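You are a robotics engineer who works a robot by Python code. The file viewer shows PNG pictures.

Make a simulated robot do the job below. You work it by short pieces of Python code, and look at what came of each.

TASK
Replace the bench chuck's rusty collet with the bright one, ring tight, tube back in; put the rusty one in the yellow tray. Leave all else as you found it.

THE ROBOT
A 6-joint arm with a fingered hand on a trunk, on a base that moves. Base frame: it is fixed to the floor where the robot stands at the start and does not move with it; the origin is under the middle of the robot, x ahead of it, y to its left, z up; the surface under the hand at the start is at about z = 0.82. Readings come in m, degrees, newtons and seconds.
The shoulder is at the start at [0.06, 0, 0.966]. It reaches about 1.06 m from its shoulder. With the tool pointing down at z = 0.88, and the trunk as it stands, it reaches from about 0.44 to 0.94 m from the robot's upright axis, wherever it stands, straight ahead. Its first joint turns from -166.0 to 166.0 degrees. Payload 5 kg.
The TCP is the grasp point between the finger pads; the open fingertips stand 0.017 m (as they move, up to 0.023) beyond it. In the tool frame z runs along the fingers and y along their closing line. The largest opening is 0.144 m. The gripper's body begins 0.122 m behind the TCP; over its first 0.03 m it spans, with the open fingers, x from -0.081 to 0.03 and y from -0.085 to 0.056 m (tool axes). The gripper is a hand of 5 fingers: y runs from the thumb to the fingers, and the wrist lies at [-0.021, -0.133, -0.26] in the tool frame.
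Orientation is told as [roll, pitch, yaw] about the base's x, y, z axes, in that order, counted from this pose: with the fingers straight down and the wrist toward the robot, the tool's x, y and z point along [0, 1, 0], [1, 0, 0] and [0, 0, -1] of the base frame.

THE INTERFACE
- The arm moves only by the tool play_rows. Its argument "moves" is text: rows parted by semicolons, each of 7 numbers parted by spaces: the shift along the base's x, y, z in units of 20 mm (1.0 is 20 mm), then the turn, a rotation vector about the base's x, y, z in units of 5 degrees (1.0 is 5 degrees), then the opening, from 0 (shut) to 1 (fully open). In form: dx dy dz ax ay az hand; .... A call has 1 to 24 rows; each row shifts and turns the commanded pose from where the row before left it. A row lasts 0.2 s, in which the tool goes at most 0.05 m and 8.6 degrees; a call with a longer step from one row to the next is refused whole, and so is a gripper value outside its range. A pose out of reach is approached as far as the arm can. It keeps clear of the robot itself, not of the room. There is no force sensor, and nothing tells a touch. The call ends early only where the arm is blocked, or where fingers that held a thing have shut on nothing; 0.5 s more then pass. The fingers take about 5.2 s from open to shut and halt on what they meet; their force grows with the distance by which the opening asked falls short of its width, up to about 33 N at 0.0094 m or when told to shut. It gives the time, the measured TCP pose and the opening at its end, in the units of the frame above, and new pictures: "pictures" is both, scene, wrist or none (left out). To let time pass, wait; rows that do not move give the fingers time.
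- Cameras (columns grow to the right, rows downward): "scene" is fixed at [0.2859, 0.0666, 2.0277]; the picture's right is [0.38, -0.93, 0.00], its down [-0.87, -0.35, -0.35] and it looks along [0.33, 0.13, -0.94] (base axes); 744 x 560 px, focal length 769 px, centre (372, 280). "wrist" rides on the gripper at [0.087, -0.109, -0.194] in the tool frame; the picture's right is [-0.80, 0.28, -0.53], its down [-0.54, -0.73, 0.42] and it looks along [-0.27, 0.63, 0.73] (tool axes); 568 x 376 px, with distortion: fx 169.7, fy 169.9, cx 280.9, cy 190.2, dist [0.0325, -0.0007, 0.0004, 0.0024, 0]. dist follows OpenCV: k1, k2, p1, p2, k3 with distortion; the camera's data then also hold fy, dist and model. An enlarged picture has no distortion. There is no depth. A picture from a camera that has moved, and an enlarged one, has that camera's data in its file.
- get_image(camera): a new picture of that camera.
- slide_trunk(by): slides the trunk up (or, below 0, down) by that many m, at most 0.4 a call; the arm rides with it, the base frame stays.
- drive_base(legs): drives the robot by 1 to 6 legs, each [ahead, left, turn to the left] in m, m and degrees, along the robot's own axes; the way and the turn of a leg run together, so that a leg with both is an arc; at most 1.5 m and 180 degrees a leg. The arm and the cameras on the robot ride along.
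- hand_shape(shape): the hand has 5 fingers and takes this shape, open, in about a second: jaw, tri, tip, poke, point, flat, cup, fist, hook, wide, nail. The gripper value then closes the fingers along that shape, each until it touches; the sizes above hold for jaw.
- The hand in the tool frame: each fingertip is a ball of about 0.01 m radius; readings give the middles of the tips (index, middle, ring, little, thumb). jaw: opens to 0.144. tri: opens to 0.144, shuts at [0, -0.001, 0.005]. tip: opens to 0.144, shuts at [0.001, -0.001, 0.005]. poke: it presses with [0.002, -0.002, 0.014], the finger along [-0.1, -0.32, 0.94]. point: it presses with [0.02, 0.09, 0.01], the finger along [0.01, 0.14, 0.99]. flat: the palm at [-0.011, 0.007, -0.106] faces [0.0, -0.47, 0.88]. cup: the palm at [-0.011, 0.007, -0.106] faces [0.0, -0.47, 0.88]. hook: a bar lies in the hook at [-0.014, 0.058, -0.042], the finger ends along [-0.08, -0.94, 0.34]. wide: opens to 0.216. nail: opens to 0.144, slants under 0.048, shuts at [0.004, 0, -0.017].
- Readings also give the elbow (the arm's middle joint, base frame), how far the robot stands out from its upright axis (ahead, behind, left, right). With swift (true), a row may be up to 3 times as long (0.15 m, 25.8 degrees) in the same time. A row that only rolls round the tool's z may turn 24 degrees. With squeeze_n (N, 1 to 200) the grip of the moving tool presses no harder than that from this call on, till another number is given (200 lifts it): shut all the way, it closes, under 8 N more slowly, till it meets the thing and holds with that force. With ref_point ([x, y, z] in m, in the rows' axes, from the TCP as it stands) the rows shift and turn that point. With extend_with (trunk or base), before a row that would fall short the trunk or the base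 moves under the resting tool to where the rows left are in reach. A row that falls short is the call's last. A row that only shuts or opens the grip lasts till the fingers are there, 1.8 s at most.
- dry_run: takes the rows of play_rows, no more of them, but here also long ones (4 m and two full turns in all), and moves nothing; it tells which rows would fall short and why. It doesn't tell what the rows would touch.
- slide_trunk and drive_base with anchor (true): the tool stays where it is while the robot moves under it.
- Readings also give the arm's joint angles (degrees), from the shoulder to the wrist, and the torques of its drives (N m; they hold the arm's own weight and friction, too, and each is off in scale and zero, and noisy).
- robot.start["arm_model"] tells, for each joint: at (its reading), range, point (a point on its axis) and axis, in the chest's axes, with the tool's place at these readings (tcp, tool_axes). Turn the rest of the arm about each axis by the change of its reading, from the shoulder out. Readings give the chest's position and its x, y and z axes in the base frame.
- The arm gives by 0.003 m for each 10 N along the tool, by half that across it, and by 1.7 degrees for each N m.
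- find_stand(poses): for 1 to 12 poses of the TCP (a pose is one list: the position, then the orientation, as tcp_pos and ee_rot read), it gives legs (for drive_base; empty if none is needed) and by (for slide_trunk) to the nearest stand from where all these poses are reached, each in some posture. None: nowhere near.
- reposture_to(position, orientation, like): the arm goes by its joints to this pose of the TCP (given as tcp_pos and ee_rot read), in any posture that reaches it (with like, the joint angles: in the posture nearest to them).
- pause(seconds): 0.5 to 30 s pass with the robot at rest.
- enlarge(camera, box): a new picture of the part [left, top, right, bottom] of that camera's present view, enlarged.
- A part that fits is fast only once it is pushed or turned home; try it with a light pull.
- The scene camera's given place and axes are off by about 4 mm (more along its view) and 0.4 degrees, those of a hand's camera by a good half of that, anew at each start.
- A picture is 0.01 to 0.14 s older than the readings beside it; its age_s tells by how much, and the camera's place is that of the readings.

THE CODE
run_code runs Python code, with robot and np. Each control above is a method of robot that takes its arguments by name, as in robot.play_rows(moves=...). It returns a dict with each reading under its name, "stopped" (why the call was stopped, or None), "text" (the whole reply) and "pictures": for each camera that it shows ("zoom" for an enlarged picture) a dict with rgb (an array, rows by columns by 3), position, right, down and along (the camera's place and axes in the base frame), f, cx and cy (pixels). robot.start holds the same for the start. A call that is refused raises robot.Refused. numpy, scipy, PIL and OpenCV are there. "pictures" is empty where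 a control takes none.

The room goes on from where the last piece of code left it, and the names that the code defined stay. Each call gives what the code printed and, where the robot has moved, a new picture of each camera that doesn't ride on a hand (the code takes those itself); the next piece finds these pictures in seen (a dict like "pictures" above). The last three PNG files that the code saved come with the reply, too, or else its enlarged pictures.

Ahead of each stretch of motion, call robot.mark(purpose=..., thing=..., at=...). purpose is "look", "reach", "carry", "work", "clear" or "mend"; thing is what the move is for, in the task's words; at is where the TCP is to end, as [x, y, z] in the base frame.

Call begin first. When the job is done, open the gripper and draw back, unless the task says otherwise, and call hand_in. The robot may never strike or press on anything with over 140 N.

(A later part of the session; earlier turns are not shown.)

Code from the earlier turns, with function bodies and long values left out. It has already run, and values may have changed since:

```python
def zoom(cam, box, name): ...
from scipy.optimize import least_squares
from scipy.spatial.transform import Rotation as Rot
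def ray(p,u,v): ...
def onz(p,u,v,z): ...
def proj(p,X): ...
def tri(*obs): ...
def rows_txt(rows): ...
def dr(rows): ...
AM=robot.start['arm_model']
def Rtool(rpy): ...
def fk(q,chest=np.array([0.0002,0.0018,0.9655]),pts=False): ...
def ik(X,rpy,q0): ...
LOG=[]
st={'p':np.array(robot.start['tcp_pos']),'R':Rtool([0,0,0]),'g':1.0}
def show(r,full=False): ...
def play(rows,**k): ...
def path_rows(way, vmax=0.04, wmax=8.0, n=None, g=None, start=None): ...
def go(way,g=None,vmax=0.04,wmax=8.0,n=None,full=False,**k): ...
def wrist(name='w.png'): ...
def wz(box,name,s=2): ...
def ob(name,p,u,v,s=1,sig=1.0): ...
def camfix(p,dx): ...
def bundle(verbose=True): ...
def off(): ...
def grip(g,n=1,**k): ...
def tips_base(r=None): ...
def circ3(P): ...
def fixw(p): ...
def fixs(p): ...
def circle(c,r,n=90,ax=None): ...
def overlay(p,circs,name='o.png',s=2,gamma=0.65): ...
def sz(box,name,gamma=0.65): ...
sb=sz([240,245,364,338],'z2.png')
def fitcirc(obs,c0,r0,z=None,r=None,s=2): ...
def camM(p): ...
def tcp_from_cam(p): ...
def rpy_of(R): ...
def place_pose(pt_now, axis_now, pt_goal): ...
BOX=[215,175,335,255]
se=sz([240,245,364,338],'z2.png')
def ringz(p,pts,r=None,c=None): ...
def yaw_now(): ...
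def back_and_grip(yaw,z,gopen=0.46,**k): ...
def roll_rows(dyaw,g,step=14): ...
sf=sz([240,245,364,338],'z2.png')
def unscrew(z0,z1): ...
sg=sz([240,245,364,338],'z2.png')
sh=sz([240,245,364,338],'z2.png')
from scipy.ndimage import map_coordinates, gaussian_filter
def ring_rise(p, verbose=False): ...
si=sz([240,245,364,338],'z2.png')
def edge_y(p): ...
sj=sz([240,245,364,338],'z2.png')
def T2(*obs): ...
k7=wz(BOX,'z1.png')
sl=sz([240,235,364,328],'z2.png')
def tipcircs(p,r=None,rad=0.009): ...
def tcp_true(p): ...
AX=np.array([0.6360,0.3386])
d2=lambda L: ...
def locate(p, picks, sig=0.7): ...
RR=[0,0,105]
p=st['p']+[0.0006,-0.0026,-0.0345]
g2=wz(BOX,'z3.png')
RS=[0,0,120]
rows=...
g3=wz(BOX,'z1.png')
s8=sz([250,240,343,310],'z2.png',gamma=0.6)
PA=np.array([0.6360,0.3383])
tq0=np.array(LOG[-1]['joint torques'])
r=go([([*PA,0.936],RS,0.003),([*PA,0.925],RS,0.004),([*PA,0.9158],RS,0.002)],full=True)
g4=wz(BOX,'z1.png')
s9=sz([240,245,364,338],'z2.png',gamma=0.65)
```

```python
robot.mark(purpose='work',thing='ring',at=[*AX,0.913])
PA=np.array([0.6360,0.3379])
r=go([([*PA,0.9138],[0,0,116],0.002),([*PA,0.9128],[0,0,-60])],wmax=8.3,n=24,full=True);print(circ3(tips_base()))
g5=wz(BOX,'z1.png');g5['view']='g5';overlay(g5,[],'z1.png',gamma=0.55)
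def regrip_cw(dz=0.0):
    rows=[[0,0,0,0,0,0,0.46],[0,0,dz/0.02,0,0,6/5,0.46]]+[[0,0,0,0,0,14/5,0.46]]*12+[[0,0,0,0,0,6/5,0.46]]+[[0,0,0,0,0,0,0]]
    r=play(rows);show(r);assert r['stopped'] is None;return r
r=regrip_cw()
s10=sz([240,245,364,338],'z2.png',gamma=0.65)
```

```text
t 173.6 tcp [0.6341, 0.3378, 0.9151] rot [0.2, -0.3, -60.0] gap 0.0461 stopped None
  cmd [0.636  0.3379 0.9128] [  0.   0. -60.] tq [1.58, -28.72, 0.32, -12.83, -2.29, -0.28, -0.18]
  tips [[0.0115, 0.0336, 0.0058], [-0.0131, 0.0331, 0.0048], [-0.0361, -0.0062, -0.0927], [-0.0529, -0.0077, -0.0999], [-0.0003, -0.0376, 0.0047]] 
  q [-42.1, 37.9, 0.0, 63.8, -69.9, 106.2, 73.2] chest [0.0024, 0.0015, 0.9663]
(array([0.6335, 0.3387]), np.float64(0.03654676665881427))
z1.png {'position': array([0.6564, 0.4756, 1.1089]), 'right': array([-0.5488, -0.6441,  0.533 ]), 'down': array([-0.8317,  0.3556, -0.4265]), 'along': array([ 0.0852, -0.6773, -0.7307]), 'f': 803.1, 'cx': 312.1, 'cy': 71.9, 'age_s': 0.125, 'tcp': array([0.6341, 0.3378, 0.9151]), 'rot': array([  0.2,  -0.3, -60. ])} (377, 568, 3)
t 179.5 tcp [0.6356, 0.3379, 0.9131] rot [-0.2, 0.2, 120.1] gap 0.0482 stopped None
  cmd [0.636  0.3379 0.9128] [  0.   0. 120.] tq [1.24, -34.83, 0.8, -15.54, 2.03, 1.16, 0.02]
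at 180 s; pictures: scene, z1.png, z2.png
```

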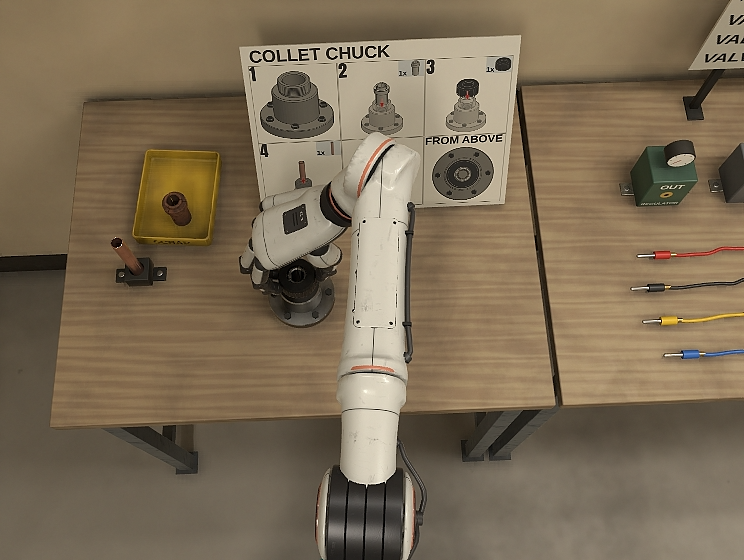

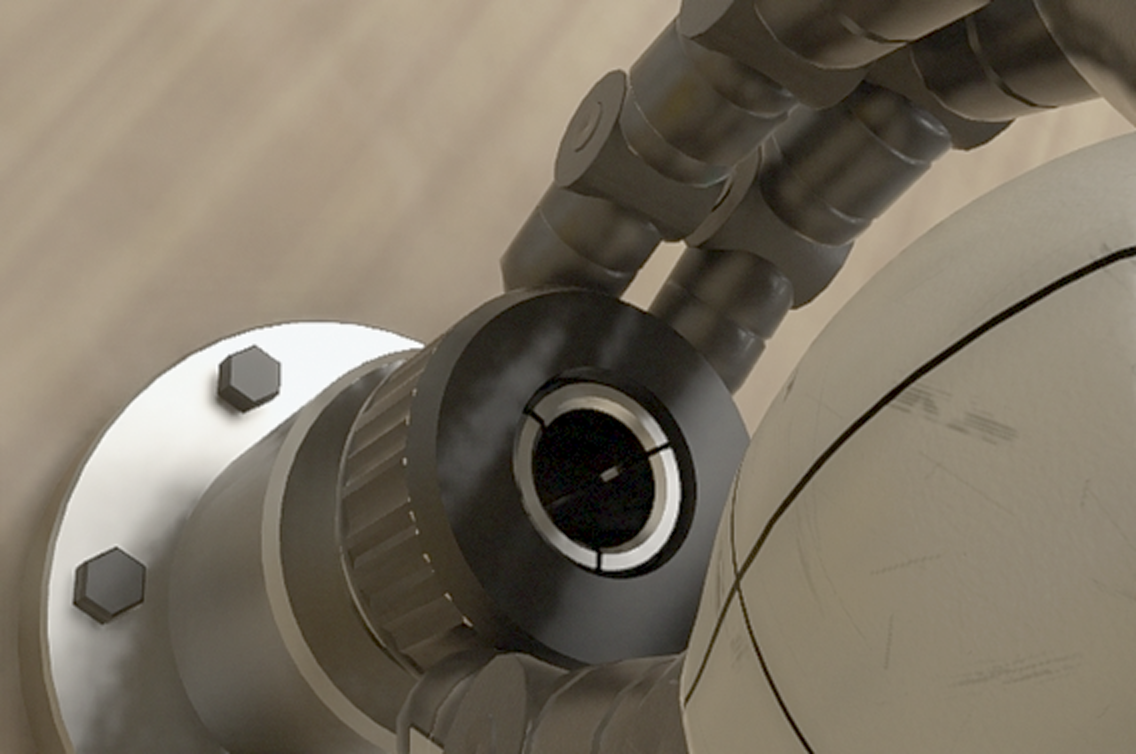

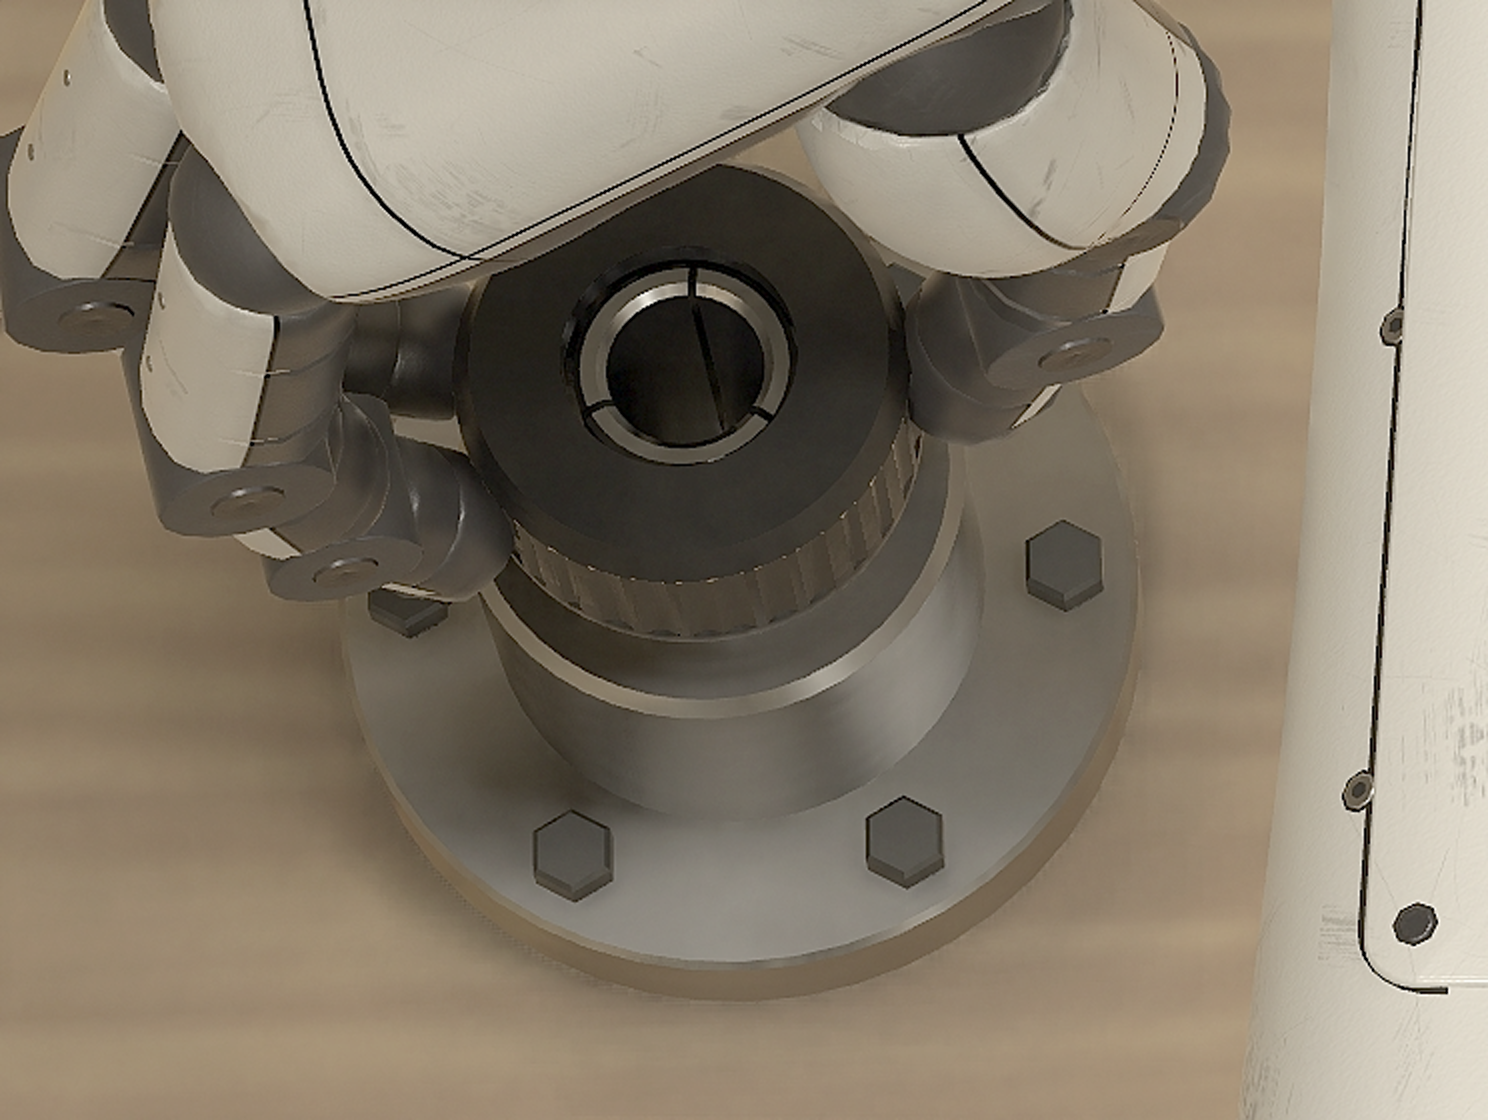

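```python
def far_edge(p):
    im=gaussian_filter(p['rgb'].astype(float).mean(2),0.7);ys=[]
    for x in range(380,404):
        y0=int(88+(x-380)*0.5);col=im[y0-12:y0+16,x];lo=np.median(col[-5:]);th=lo+25
        i=np.max(np.nonzero(col>th));ys.append(y0-12+i+(col[i]-th)/(col[i]-col[i+1]))
    return round(float(np.mean(ys)),2)
print('unscrewing',[far_edge(p) for p in (sb,se,sf,sg,sh,si,sj)],'now',far_edge(s9),far_edge(s10))
SS=[]
for i in range(4):
    z=st['p'][2]-0.0012
    robot.mark(purpose='work',thing='ring',at=[*PA,z])
    r=go([([*PA,z],[0,0,-60])],wmax=8.3)
    if r['stopped'] or abs(r['ee_rot'][2]+60)>1: break
    r=regrip_cw()
    SS.append(sz([240,245,364,338],'z2.png',gamma=0.65));print('edge',far_edge(SS[-1]))
g6=wz(BOX,'z1.png');g6['view']='g6';overlay(g6,[],'z1.png',gamma=0.5)
```

```text
unscrewing [94.11, 97.06, 95.74, 94.45, 93.03, 91.81, 90.53] now 90.56 91.72
t 184.5 tcp [0.6357, 0.3391, 0.9122] rot [0.4, 0.0, -60.1] gap 0.046 stopped None
  cmd [0.636  0.3379 0.9116] [  0.   0. -60.] tq [2.82, -30.95, 0.82, -14.62, -3.3, -0.92, 0.05]
t 190.4 tcp [0.6358, 0.3374, 0.9116] rot [0.0, -0.1, 120.2] gap 0.0464 stopped None
  cmd [0.636  0.3379 0.9116] [  0.   0. 120.] tq [1.0, -34.94, 0.81, -15.45, 2.17, 1.1, 0.0]
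edge 93.11
t 195.4 tcp [0.6353, 0.3377, 0.9101] rot [0.0, 0.1, -60.0] gap 0.0461 stopped None
  cmd [0.636  0.3379 0.9104] [  0.   0. -60.] tq [2.2, -30.96, 0.89, -13.49, -2.64, -0.05, -0.1]
t 201.4 tcp [0.635, 0.3372, 0.9098] rot [-0.2, -0.1, 120.1] gap 0.0458 stopped None
  cmd [0.636  0.3379 0.9104] [  0.   0. 120.] tq [1.14, -35.02, 0.46, -15.8, 2.03, 1.07, -0.05]
edge 94.38
t 202.7 tcp [0.6357, 0.3377, 0.9099] rot [-0.5, 0.1, 141.0] gap 0.0456 stopped None
  cmd [0.636  0.3379 0.9092] [  0.   0. -60.] tq [0.86, -37.12, 0.68, -15.08, 1.73, 1.54, -0.08]
z1.png {'position': array([0.6659, 0.2021, 1.1021]), 'right': array([0.2778, 0.7946, 0.5398]), 'down': array([ 0.9083, -0.0344, -0.4169]), 'along': array([-0.3127,  0.6061, -0.7314]), 'f': 803.1, 'cx': 312.1, 'cy': 71.9, 'age_s': 0.105, 'tcp': array([0.6357, 0.3377, 0.9099]), 'rot': array([ -0.5,   0.1, 141. ])} (377, 568, 3)
at 203 s; pictures: scene, z2.png, z1.png
```

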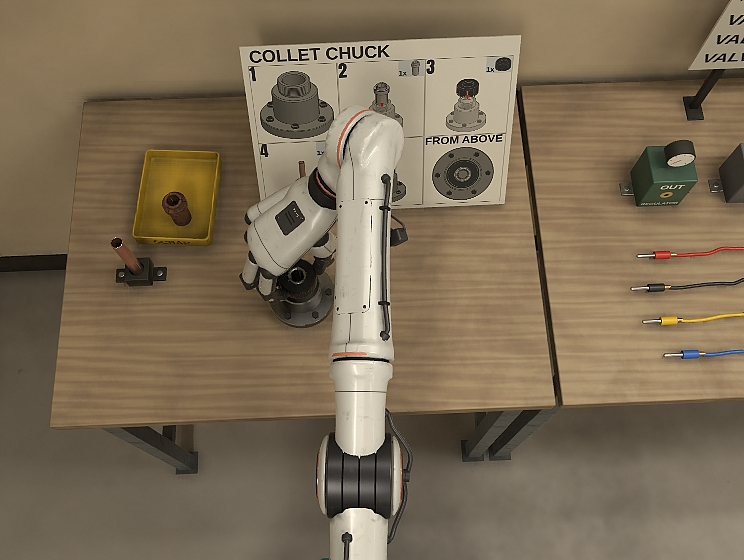

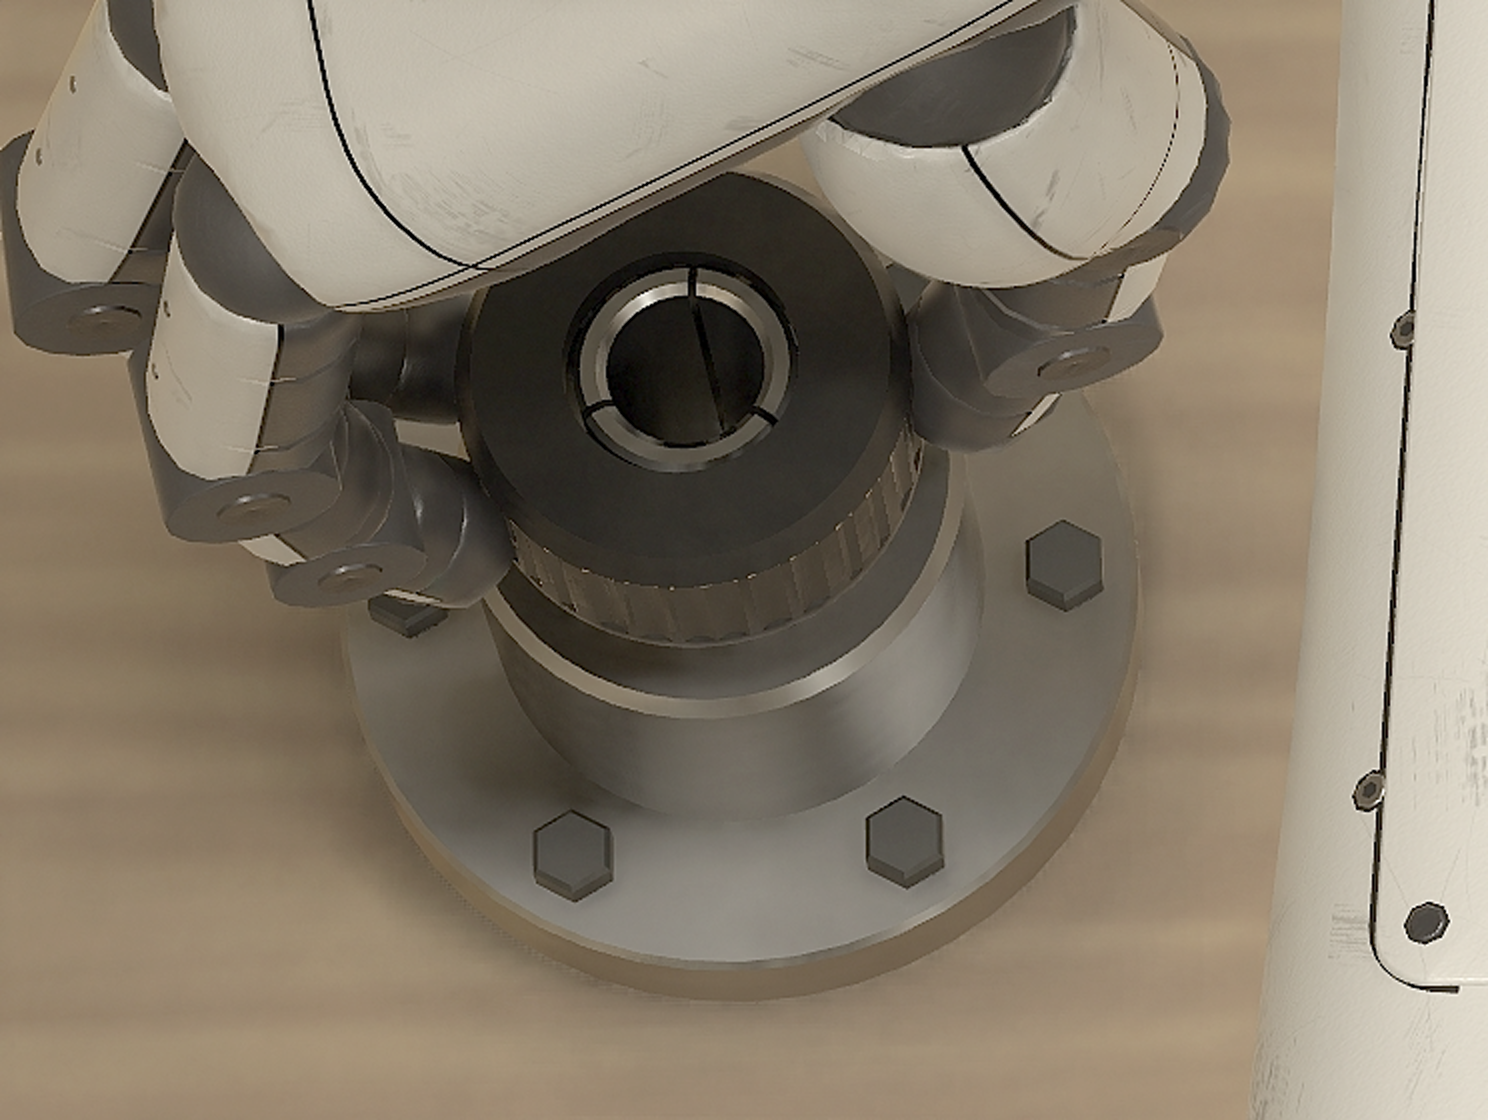

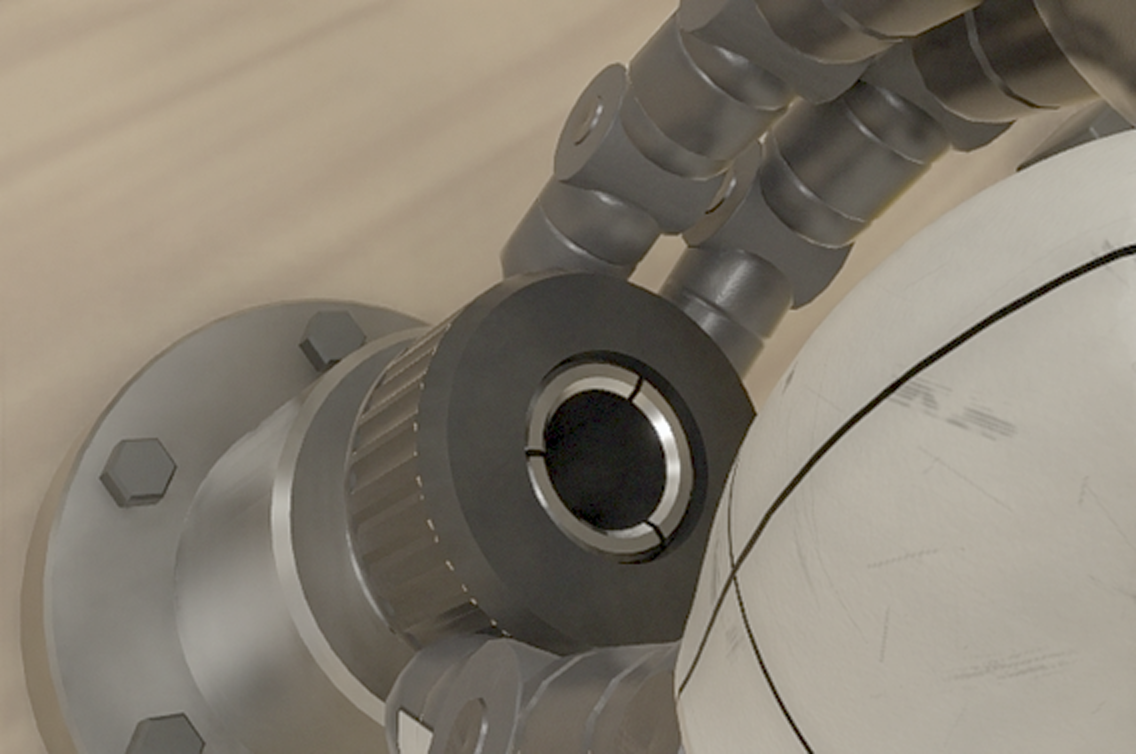

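```python
print(LOG[-1]['text'])
d=dr([[0,0,0,0,0,-21/5,0]]);print(tcp_true(g6))
```

```text
time_s: 202.7
tcp_pos: [0.6357, 0.3377, 0.9099]
ee_rot: [-0.5, 0.1, 141.0]
finger_gap: 0.0456
shape: tri
fingertips: [[0.0129, 0.0342, 0.0065], [-0.0134, 0.0345, 0.0053], [-0.0352, -0.0059, -0.0933], [-0.0514, -0.0079, -0.1008], [0.0004, -0.0363, 0.0038]]
joint angles: [-21.2, 66.1, 0.0, 15.5, -27.3, 150.7, -172.2]
joint torques: [0.86, -37.12, 0.68, -15.08, 1.73, 1.54, -0.08]
elbow: [0.3767, 0.1257, 1.0729]
out of reach, approached as far as the arm can: row 4 (row 4: joint 6 at its end (1 is at the shoulder); short by 0.001 m and 8.0 degrees)
joints allow a turn about the tool's z of: [0.0, 0.0]
trunk travel left (down, up): [-0.375, 0.215]
robot x, y, heading: [-0.0014, -0.0021, -0.3]
stands out: [0.818, 0.319, 0.427, 0.319]
chest position: [0.0013, 0.002, 0.9659]
chest axes: [[1.0, -0.0001, -0.0015], [0.0001, 1.0, -0.0014], [0.0015, 0.0014, 1.0]]
every row is in reach
fingertips at the last pose, as now bent (base frame): [[0.606, 0.361, 0.903], [0.629, 0.374, 0.903], [0.667, 0.35, 1.002], [0.683, 0.356, 1.009], [0.651, 0.306, 0.905]]
(array([0.6375, 0.3377, 0.9091]), array([ -0.4646,   0.1331, 140.9178]))
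at 203 s; pictures: scene
```

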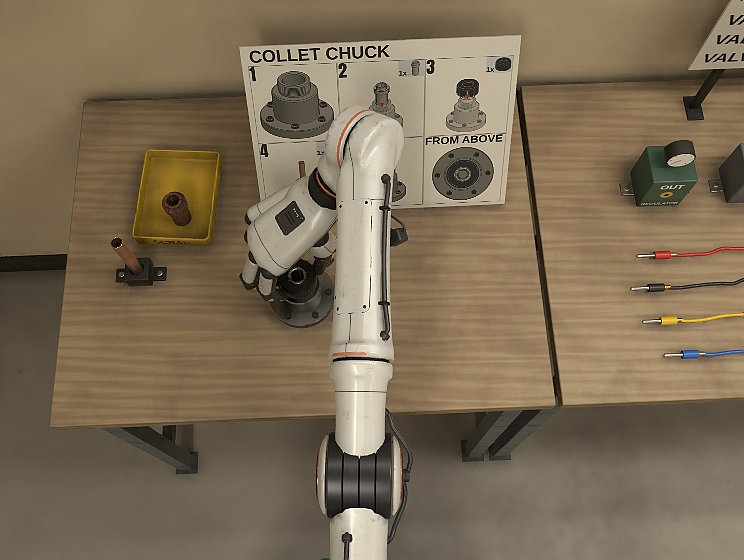

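```python
st['p']=np.array([0.6362,0.3379,0.9102]);st['R']=Rtool([-0.4,0.2,140.85])
robot.mark(purpose='mend',thing='ring',at=[*PA,0.9102])
r=go([([*PA,0.9102],[0,0,120])],wmax=8)
def cw_stroke(deg,dz,step=8.3):
    n=int(np.ceil(deg/step+1.1));w=np.ones(n);w[0]=w[-1]=.45;w/=w.sum()
    r=play([[0,0,dz*a/0.02,0,0,-deg*a/5,0] for a in w]);show(r);return r
assert abs(r['ee_rot'][2]-120)<1.5
for i in range(2):
    robot.mark(purpose='work',thing='ring',at=[*PA,st['p'][2]-0.0012])
    r=cw_stroke(180,-0.0012)
    if r['stopped'] or abs(r['ee_rot'][2]+60)>1.5: break
    r=regrip_cw()
    SS.append(sz([240,245,364,338],'z2.png',gamma=0.65));print('edge',far_edge(SS[-1]))
g7=wz(BOX,'z1.png');g7['view']='g7';overlay(g7,[],'z1.png',gamma=0.5)
```

```text
t 203.8 tcp [0.634, 0.3373, 0.908] rot [0.2, 0.1, 120.2] gap 0.0454 stopped None
  cmd [0.636  0.3379 0.9102] [  0.   0. 120.] tq [0.15, -34.08, 0.86, -14.68, 2.39, 1.67, 0.04]
t 208.8 tcp [0.6356, 0.3392, 0.9078] rot [0.8, -0.2, -60.1] gap 0.0452 stopped None
  cmd [0.636  0.3379 0.909 ] [  0.   0. -60.] tq [0.75, -29.1, 0.34, -12.31, -1.86, 0.08, -0.19]
t 214.8 tcp [0.6339, 0.3374, 0.9074] rot [0.3, -0.4, 119.8] gap 0.0469 stopped None
  cmd [0.636  0.3379 0.909 ] [  0.   0. 120.] tq [0.24, -34.63, 0.25, -16.12, 2.28, 1.32, 0.03]
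edge 95.77
t 219.7 tcp [0.6351, 0.3392, 0.9073] rot [0.8, -0.1, -59.7] gap 0.0454 stopped None
  cmd [0.636  0.3379 0.9078] [  0.   0. -60.] tq [2.92, -30.78, 0.48, -12.3, -2.62, 1.06, -0.43]
t 225.7 tcp [0.6361, 0.3368, 0.9054] rot [0.5, -0.2, 119.9] gap 0.0468 stopped None
  cmd [0.636  0.3379 0.9078] [  0.   0. 120.] tq [0.3, -35.47, 0.67, -15.44, 2.32, 1.6, -0.04]
edge 97.03
z1.png {'position': array([0.6166, 0.1999, 1.0987]), 'right': array([0.5521, 0.6448, 0.5287]), 'down': array([ 0.8292, -0.358 , -0.4293]), 'along': array([-0.0875,  0.6754, -0.7322]), 'f': 803.1, 'cx': 312.1, 'cy': 71.9, 'age_s': 0.101, 'tcp': array([0.6361, 0.3368, 0.9054]), 'rot': array([  0.5,  -0.2, 119.9])} (377, 568, 3)
at 226 s; pictures: scene, z2.png, z1.png
```

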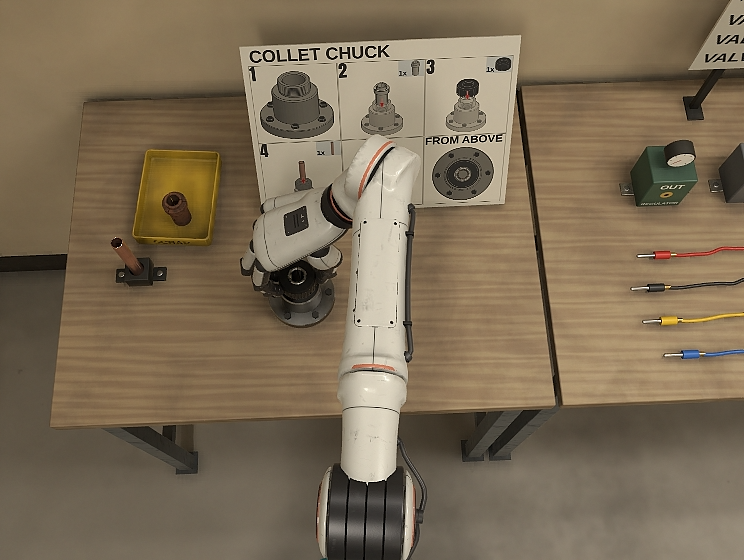

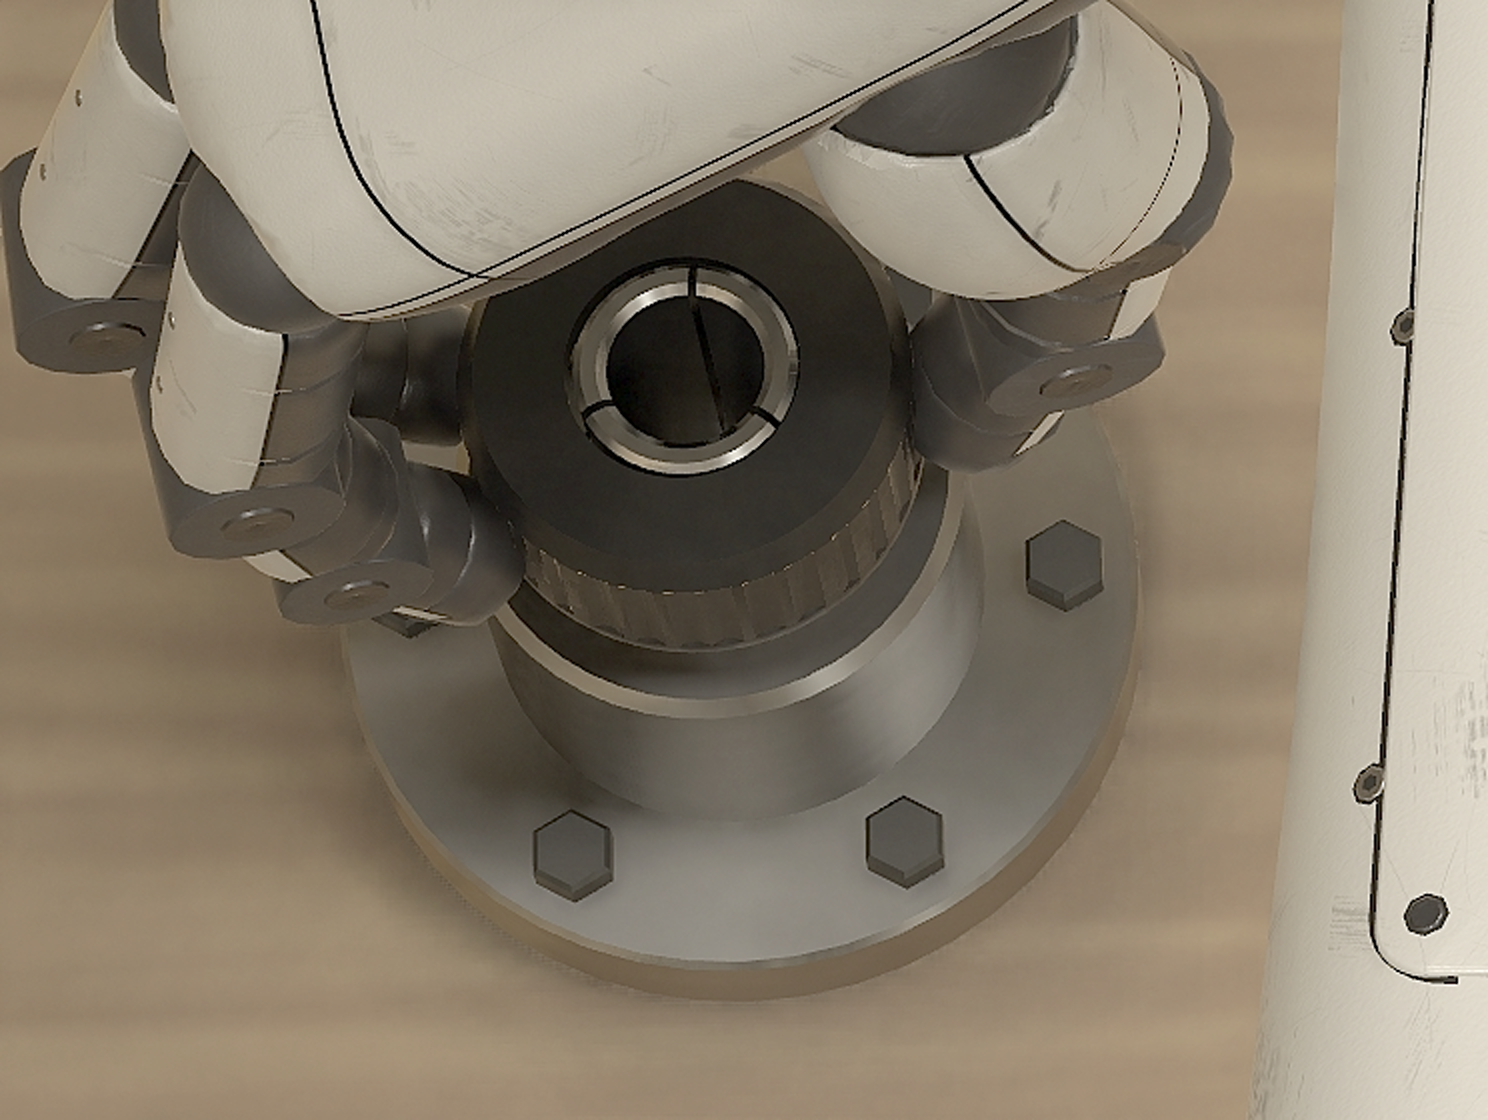

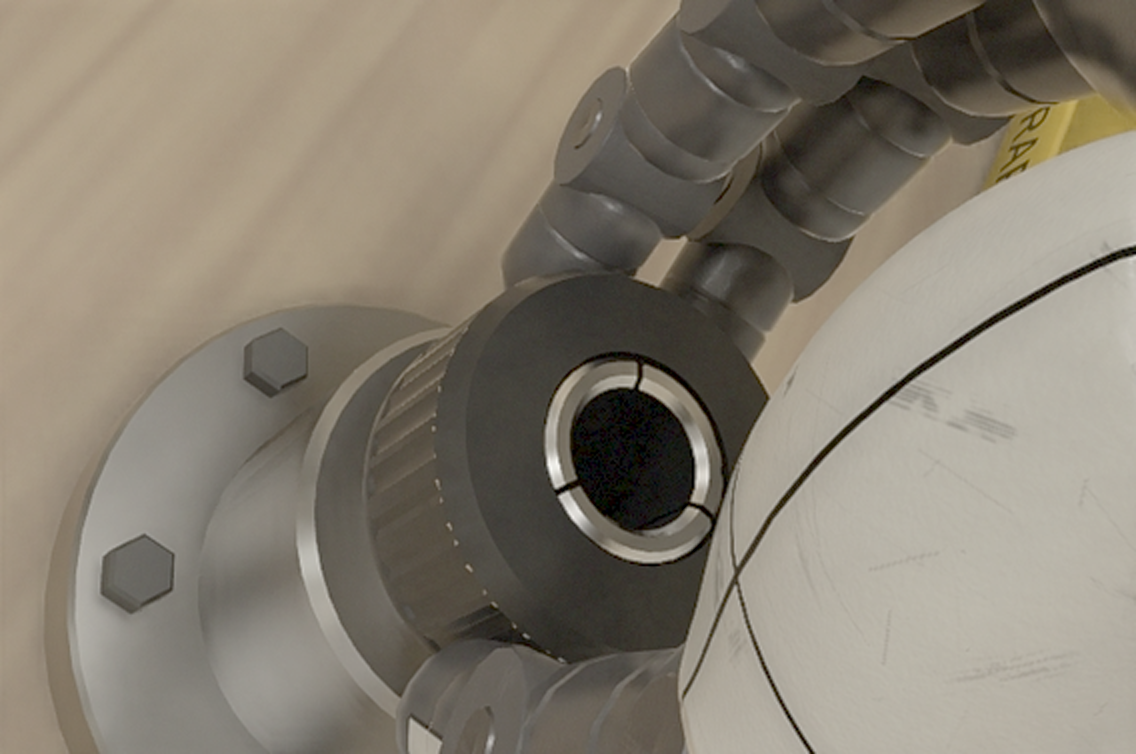

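```python
def chain(q):
    R=np.eye(3);t=np.zeros(3);out=[]
    for i in range(7):
        a=np.array(AM['axis'][i]);p=np.array(AM['point'][i])
        if np.linalg.norm(a)<.5: continue
        a=a/np.linalg.norm(a);P=R@p+t;A=R@a
        Ri=Rot.from_rotvec(a*np.radians(q[i]-AM['at'][i])).as_matrix();t=t+R@(p-Ri@p);R=R@Ri
        out.append((P,A,R.copy()))
    return out,R@np.array(AM['tcp'])+t
def regr(q):
    C,_=chain(q);Y=np.zeros((6,20));g=np.array([0,0,9.81])
    for i in range(6):
        for j in range(max(i,1),6):
            Y[i,4*(j-1)]=C[i][1]@np.cross(C[j][0]-C[i][0],g)
            for k in range(3): Y[i,4*(j-1)+1+k]=C[i][1]@np.cross(C[j][2][:,k],g)*0.1
    return Y
IDX=[0,1,3,4,5,6]
free=[robot.start]+[r for r in LOG if r['finger_gap']>0.05]+[r for r in LOG if r['time_s'] in (10.8,13.9,17.4,103.1,115.8,155.6,165.8)]
Ys=np.array([regr(r['joint angles']) for r in free]);Ts=np.array([np.array(r['joint torques'])[IDX] for r in free]);sg=np.array([.35,.45,.35,.12,.12,.05])
def gm(x,Y): return (Y@x[:20])*(1+x[20:26])+x[26:32]
so=least_squares(lambda x:np.r_[((gm(x,Ys)-Ts)/sg).ravel(),x[:20]/5,x[20:26]/0.05,x[26:]/(2*sg)],np.zeros(32));GX=so.x
print(len(free),(gm(GX,Ys)-Ts).std(0))
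def wrench(r):
    C,t=chain(r['joint angles']);J=np.array([np.r_[np.cross(A,t-P),A] for P,A,_ in C])
    dt=np.array(r['joint torques'])[IDX]-gm(GX,regr(r['joint angles']))
    pr=np.array([10,10,15,.25,.25,2.]);A=np.r_[J/sg[:,None],np.diag(1/pr)]
    return np.linalg.lstsq(A,np.r_[dt/sg,np.zeros(6)],rcond=None)[0].round(2)
for r in LOG:
    if r['time_s'] in (16.0,30.7,46.3,153.3,173.6,184.5,195.4,208.8,219.7,225.7): print(r['time_s'],wrench(r))
robot.mark(purpose='work',thing='ring',at=[*PA,0.905])
r=cw_stroke(165,-0.0006);print(wrench(r))
h0=wz(BOX,'z1.png');h0['view']='h0';overlay(h0,[],'z1.png',gamma=0.45)
if abs(wrench(r)[5])<0.6:
    r=cw_stroke(23,-0.0001,step=4);print(wrench(r))
    h1=wz(BOX,'z2.png');h1['view']='h1';overlay(h1,[],'z2.png',gamma=0.45)
```

```text
18 [0.3277 0.4719 0.2883 0.0941 0.099  0.0503]
16.0 [-0.17 -1.01 -4.13 -0.11 -0.1  -0.17]
30.7 [ 1.3  -0.2   1.52 -0.04  0.07  0.02]
46.3 [ 5.54 -0.39  6.58 -0.28 -0.13  0.08]
153.3 [ -0.49  -1.14 -13.05   0.08   0.03  -0.06]
173.6 [-1.09 -2.79 -4.04 -0.09 -0.03  0.03]
184.5 [ 1.7  -3.23 -0.85 -0.08 -0.05 -0.01]
195.4 [-2.   -4.16 -0.88 -0.   -0.03 -0.05]
208.8 [-3.02 -2.45 -3.74 -0.03 -0.11  0.01]
219.7 [-5.91 -7.78  0.1  -0.05  0.05 -0.  ]
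225.7 [-0.68 -0.42  0.74 -0.07 -0.09  0.08]
t 230.4 tcp [0.6352, 0.3395, 0.9054] rot [0.4, -0.4, -45.1] gap 0.0461 stopped None
  cmd [0.636  0.3379 0.9072] [  0.   0. -45.] tq [2.98, -31.78, 0.37, -14.56, -2.97, 0.77, -0.27]
[-4.77 -6.92  4.01  0.02  0.08 -0.12]
z1.png {'position': array([0.6202, 0.4771, 1.0982]), 'right': array([-0.3703, -0.7632,  0.5295]), 'down': array([-0.8918,  0.1327, -0.4324]), 'along': array([ 0.2599, -0.6324, -0.7298]), 'f': 803.1, 'cx': 312.1, 'cy': 71.9, 'age_s': 0.114, 'tcp': array([0.6352, 0.3395, 0.9054]), 'rot': array([  0.4,  -0.4, -45.1])} (377, 568, 3)
t 232.1 tcp [0.6367, 0.3391, 0.9041] rot [0.4, -0.3, -68.0] gap 0.0462 stopped None
  cmd [0.636  0.3379 0.9071] [  0.   0. -68.] tq [1.29, -34.53, 0.51, -13.9, -2.53, 0.65, -0.25]
[-6.12 -5.    3.43  0.01 -0.02 -0.04]
z2.png {'position': array([0.6748, 0.4734, 1.0976]), 'right': array([-0.6358, -0.5602,  0.5311]), 'down': array([-0.7719,  0.4667, -0.4318]), 'along': array([-0.006 , -0.6844, -0.7291]), 'f': 803.1, 'cx': 312.1, 'cy': 71.9, 'age_s': 0.107, 'tcp': array([0.6367, 0.3391, 0.9041]), 'rot': array([  0.4,  -0.3, -68. ])} (377, 568, 3)
at 232 s; pictures: scene, z1.png, z2.png
```

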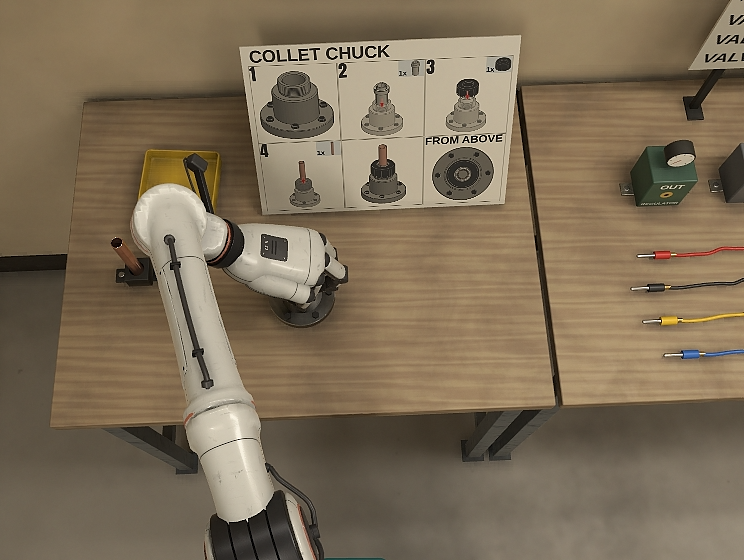

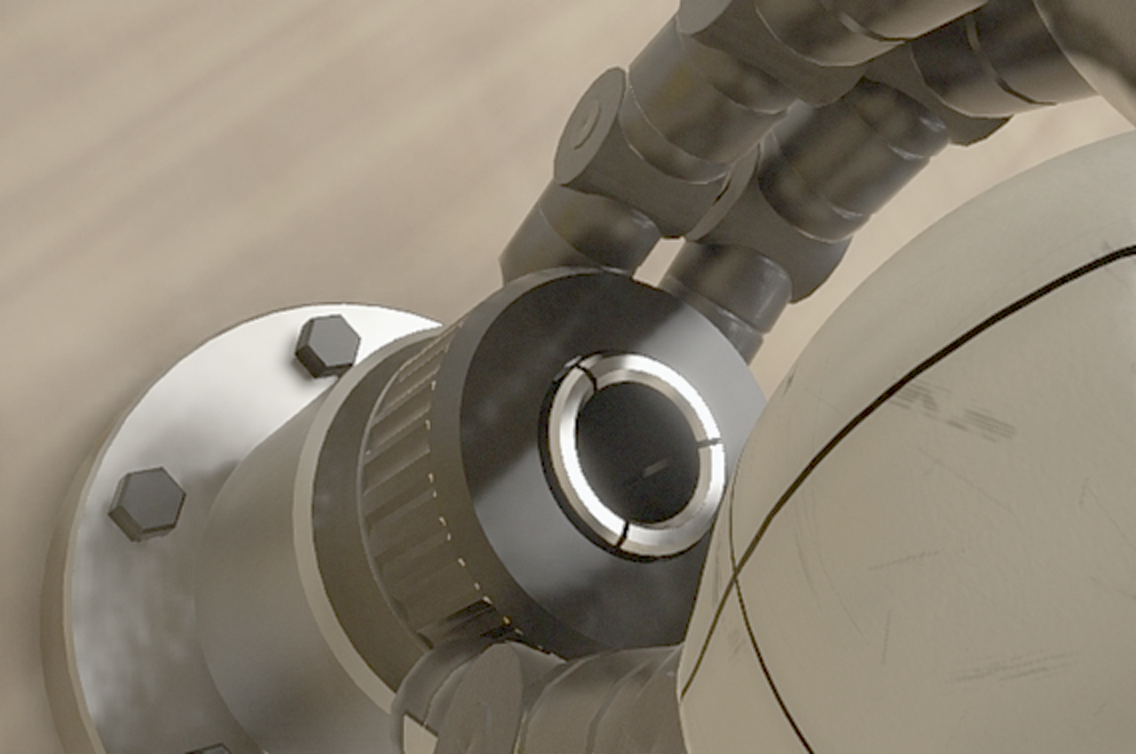

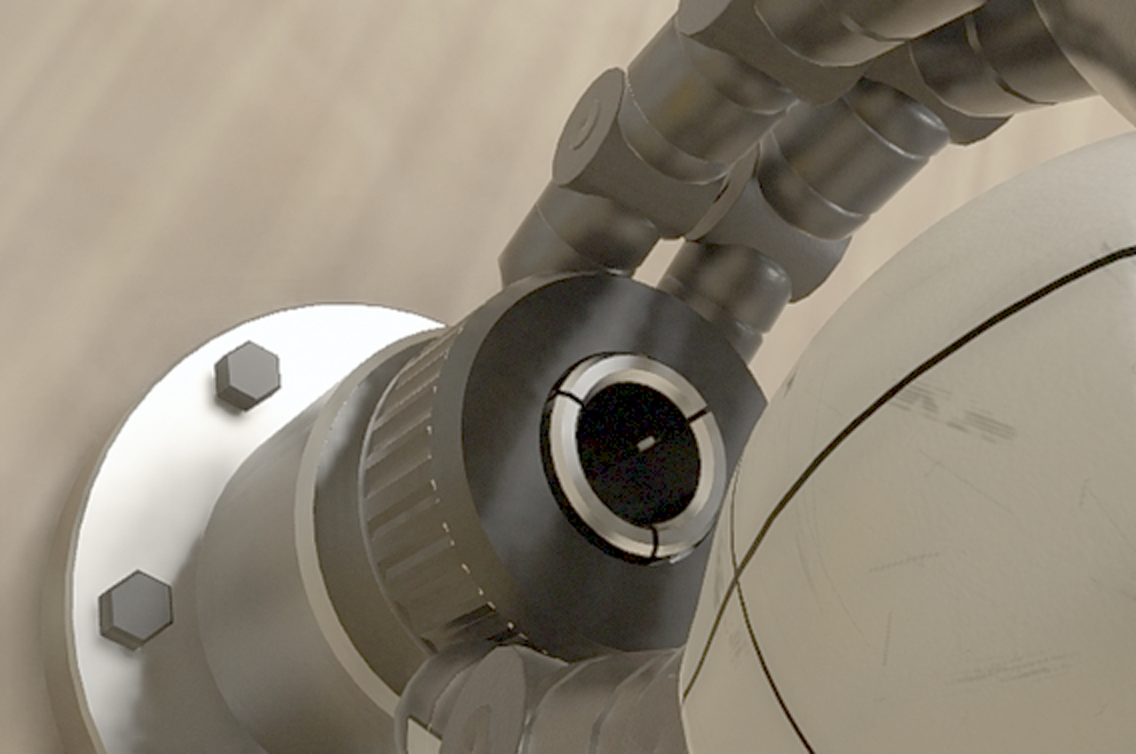

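```python
rows=[[0,0,0,0,0,0,0.46],[0.05,0.05,0.05,0,0,6/5,0.46]]+[[0,0,0,0,0,176/13/5,0.46]]*13+[[0,0,0,0,0,6/5,0.46]]+[[0,0,0,0,0,0,0]]
r=play(rows);show(r);print(wrench(r))
SS.append(sz([240,245,364,338],'z2.png',gamma=0.65));print('edge',far_edge(SS[-1]))
h2=wz(BOX,'z3.png');h2['view']='h2';overlay(h2,[],'z3.png',gamma=0.45)
for i in range(3):
    r=cw_stroke(24,-0.0001,step=5);w=wrench(r);print(w)
    SS.append(sz([240,245,364,338],'z2.png',gamma=0.65))
    if abs(w[5])>0.3 or r['stopped']: break
h3=wz(BOX,'z1.png');h3['view']='h3';overlay(h3,[],'z1.png',gamma=0.45)
```

```text
t 238.4 tcp [0.6353, 0.3376, 0.9054] rot [0.6, -0.1, 119.7] gap 0.0476 stopped None
  cmd [0.637  0.3389 0.9081] [  0.   0. 120.] tq [-0.56, -35.59, 0.55, -15.33, 2.41, 1.62, 0.05]
[-1.24  0.68  0.53 -0.22 -0.18 -0.01]
edge 98.33
z3.png {'position': array([0.6174, 0.2011, 1.0987]), 'right': array([0.5543, 0.6434, 0.528 ]), 'down': array([ 0.828 , -0.3609, -0.4292]), 'along': array([-0.0856,  0.675 , -0.7328]), 'f': 803.1, 'cx': 312.1, 'cy': 71.9, 'age_s': 0.124, 'tcp': array([0.6353, 0.3376, 0.9054]), 'rot': array([  0.6,  -0.1, 119.7])} (377, 568, 3)
t 239.9 tcp [0.6349, 0.3378, 0.9054] rot [0.2, 0.1, 96.2] gap 0.0459 stopped None
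  cmd [0.637  0.3389 0.908 ] [ 0.  0. 96.] tq [-0.45, -32.65, 1.13, -17.59, 3.24, 0.84, 0.11]
[ 1.2   2.54  1.78  0.09  0.12 -0.07]
t 241.4 tcp [0.634, 0.3381, 0.9055] rot [0.6, 0.1, 73.5] gap 0.045 stopped None
  cmd [0.637  0.3389 0.9079] [ 0.  0. 72.] tq [1.21, -31.29, 0.95, -18.28, 2.64, -1.4, 0.49]
[ 3.37  2.13  1.36  0.04 -0.31 -0.91]
z1.png {'position': array([0.5236, 0.2575, 1.0998]), 'right': array([0.8479, 0.045 , 0.5282]), 'down': array([ 0.3113, -0.8487, -0.4274]), 'along': array([ 0.4291,  0.5268, -0.7337]), 'f': 803.1, 'cx': 312.1, 'cy': 71.9, 'age_s': 0.121, 'tcp': array([0.634 , 0.3381, 0.9055]), 'rot': array([ 0.6,  0.1, 73.5])} (377, 568, 3)
at 241 s; pictures: scene, z3.png, z2.png, z1.png
```

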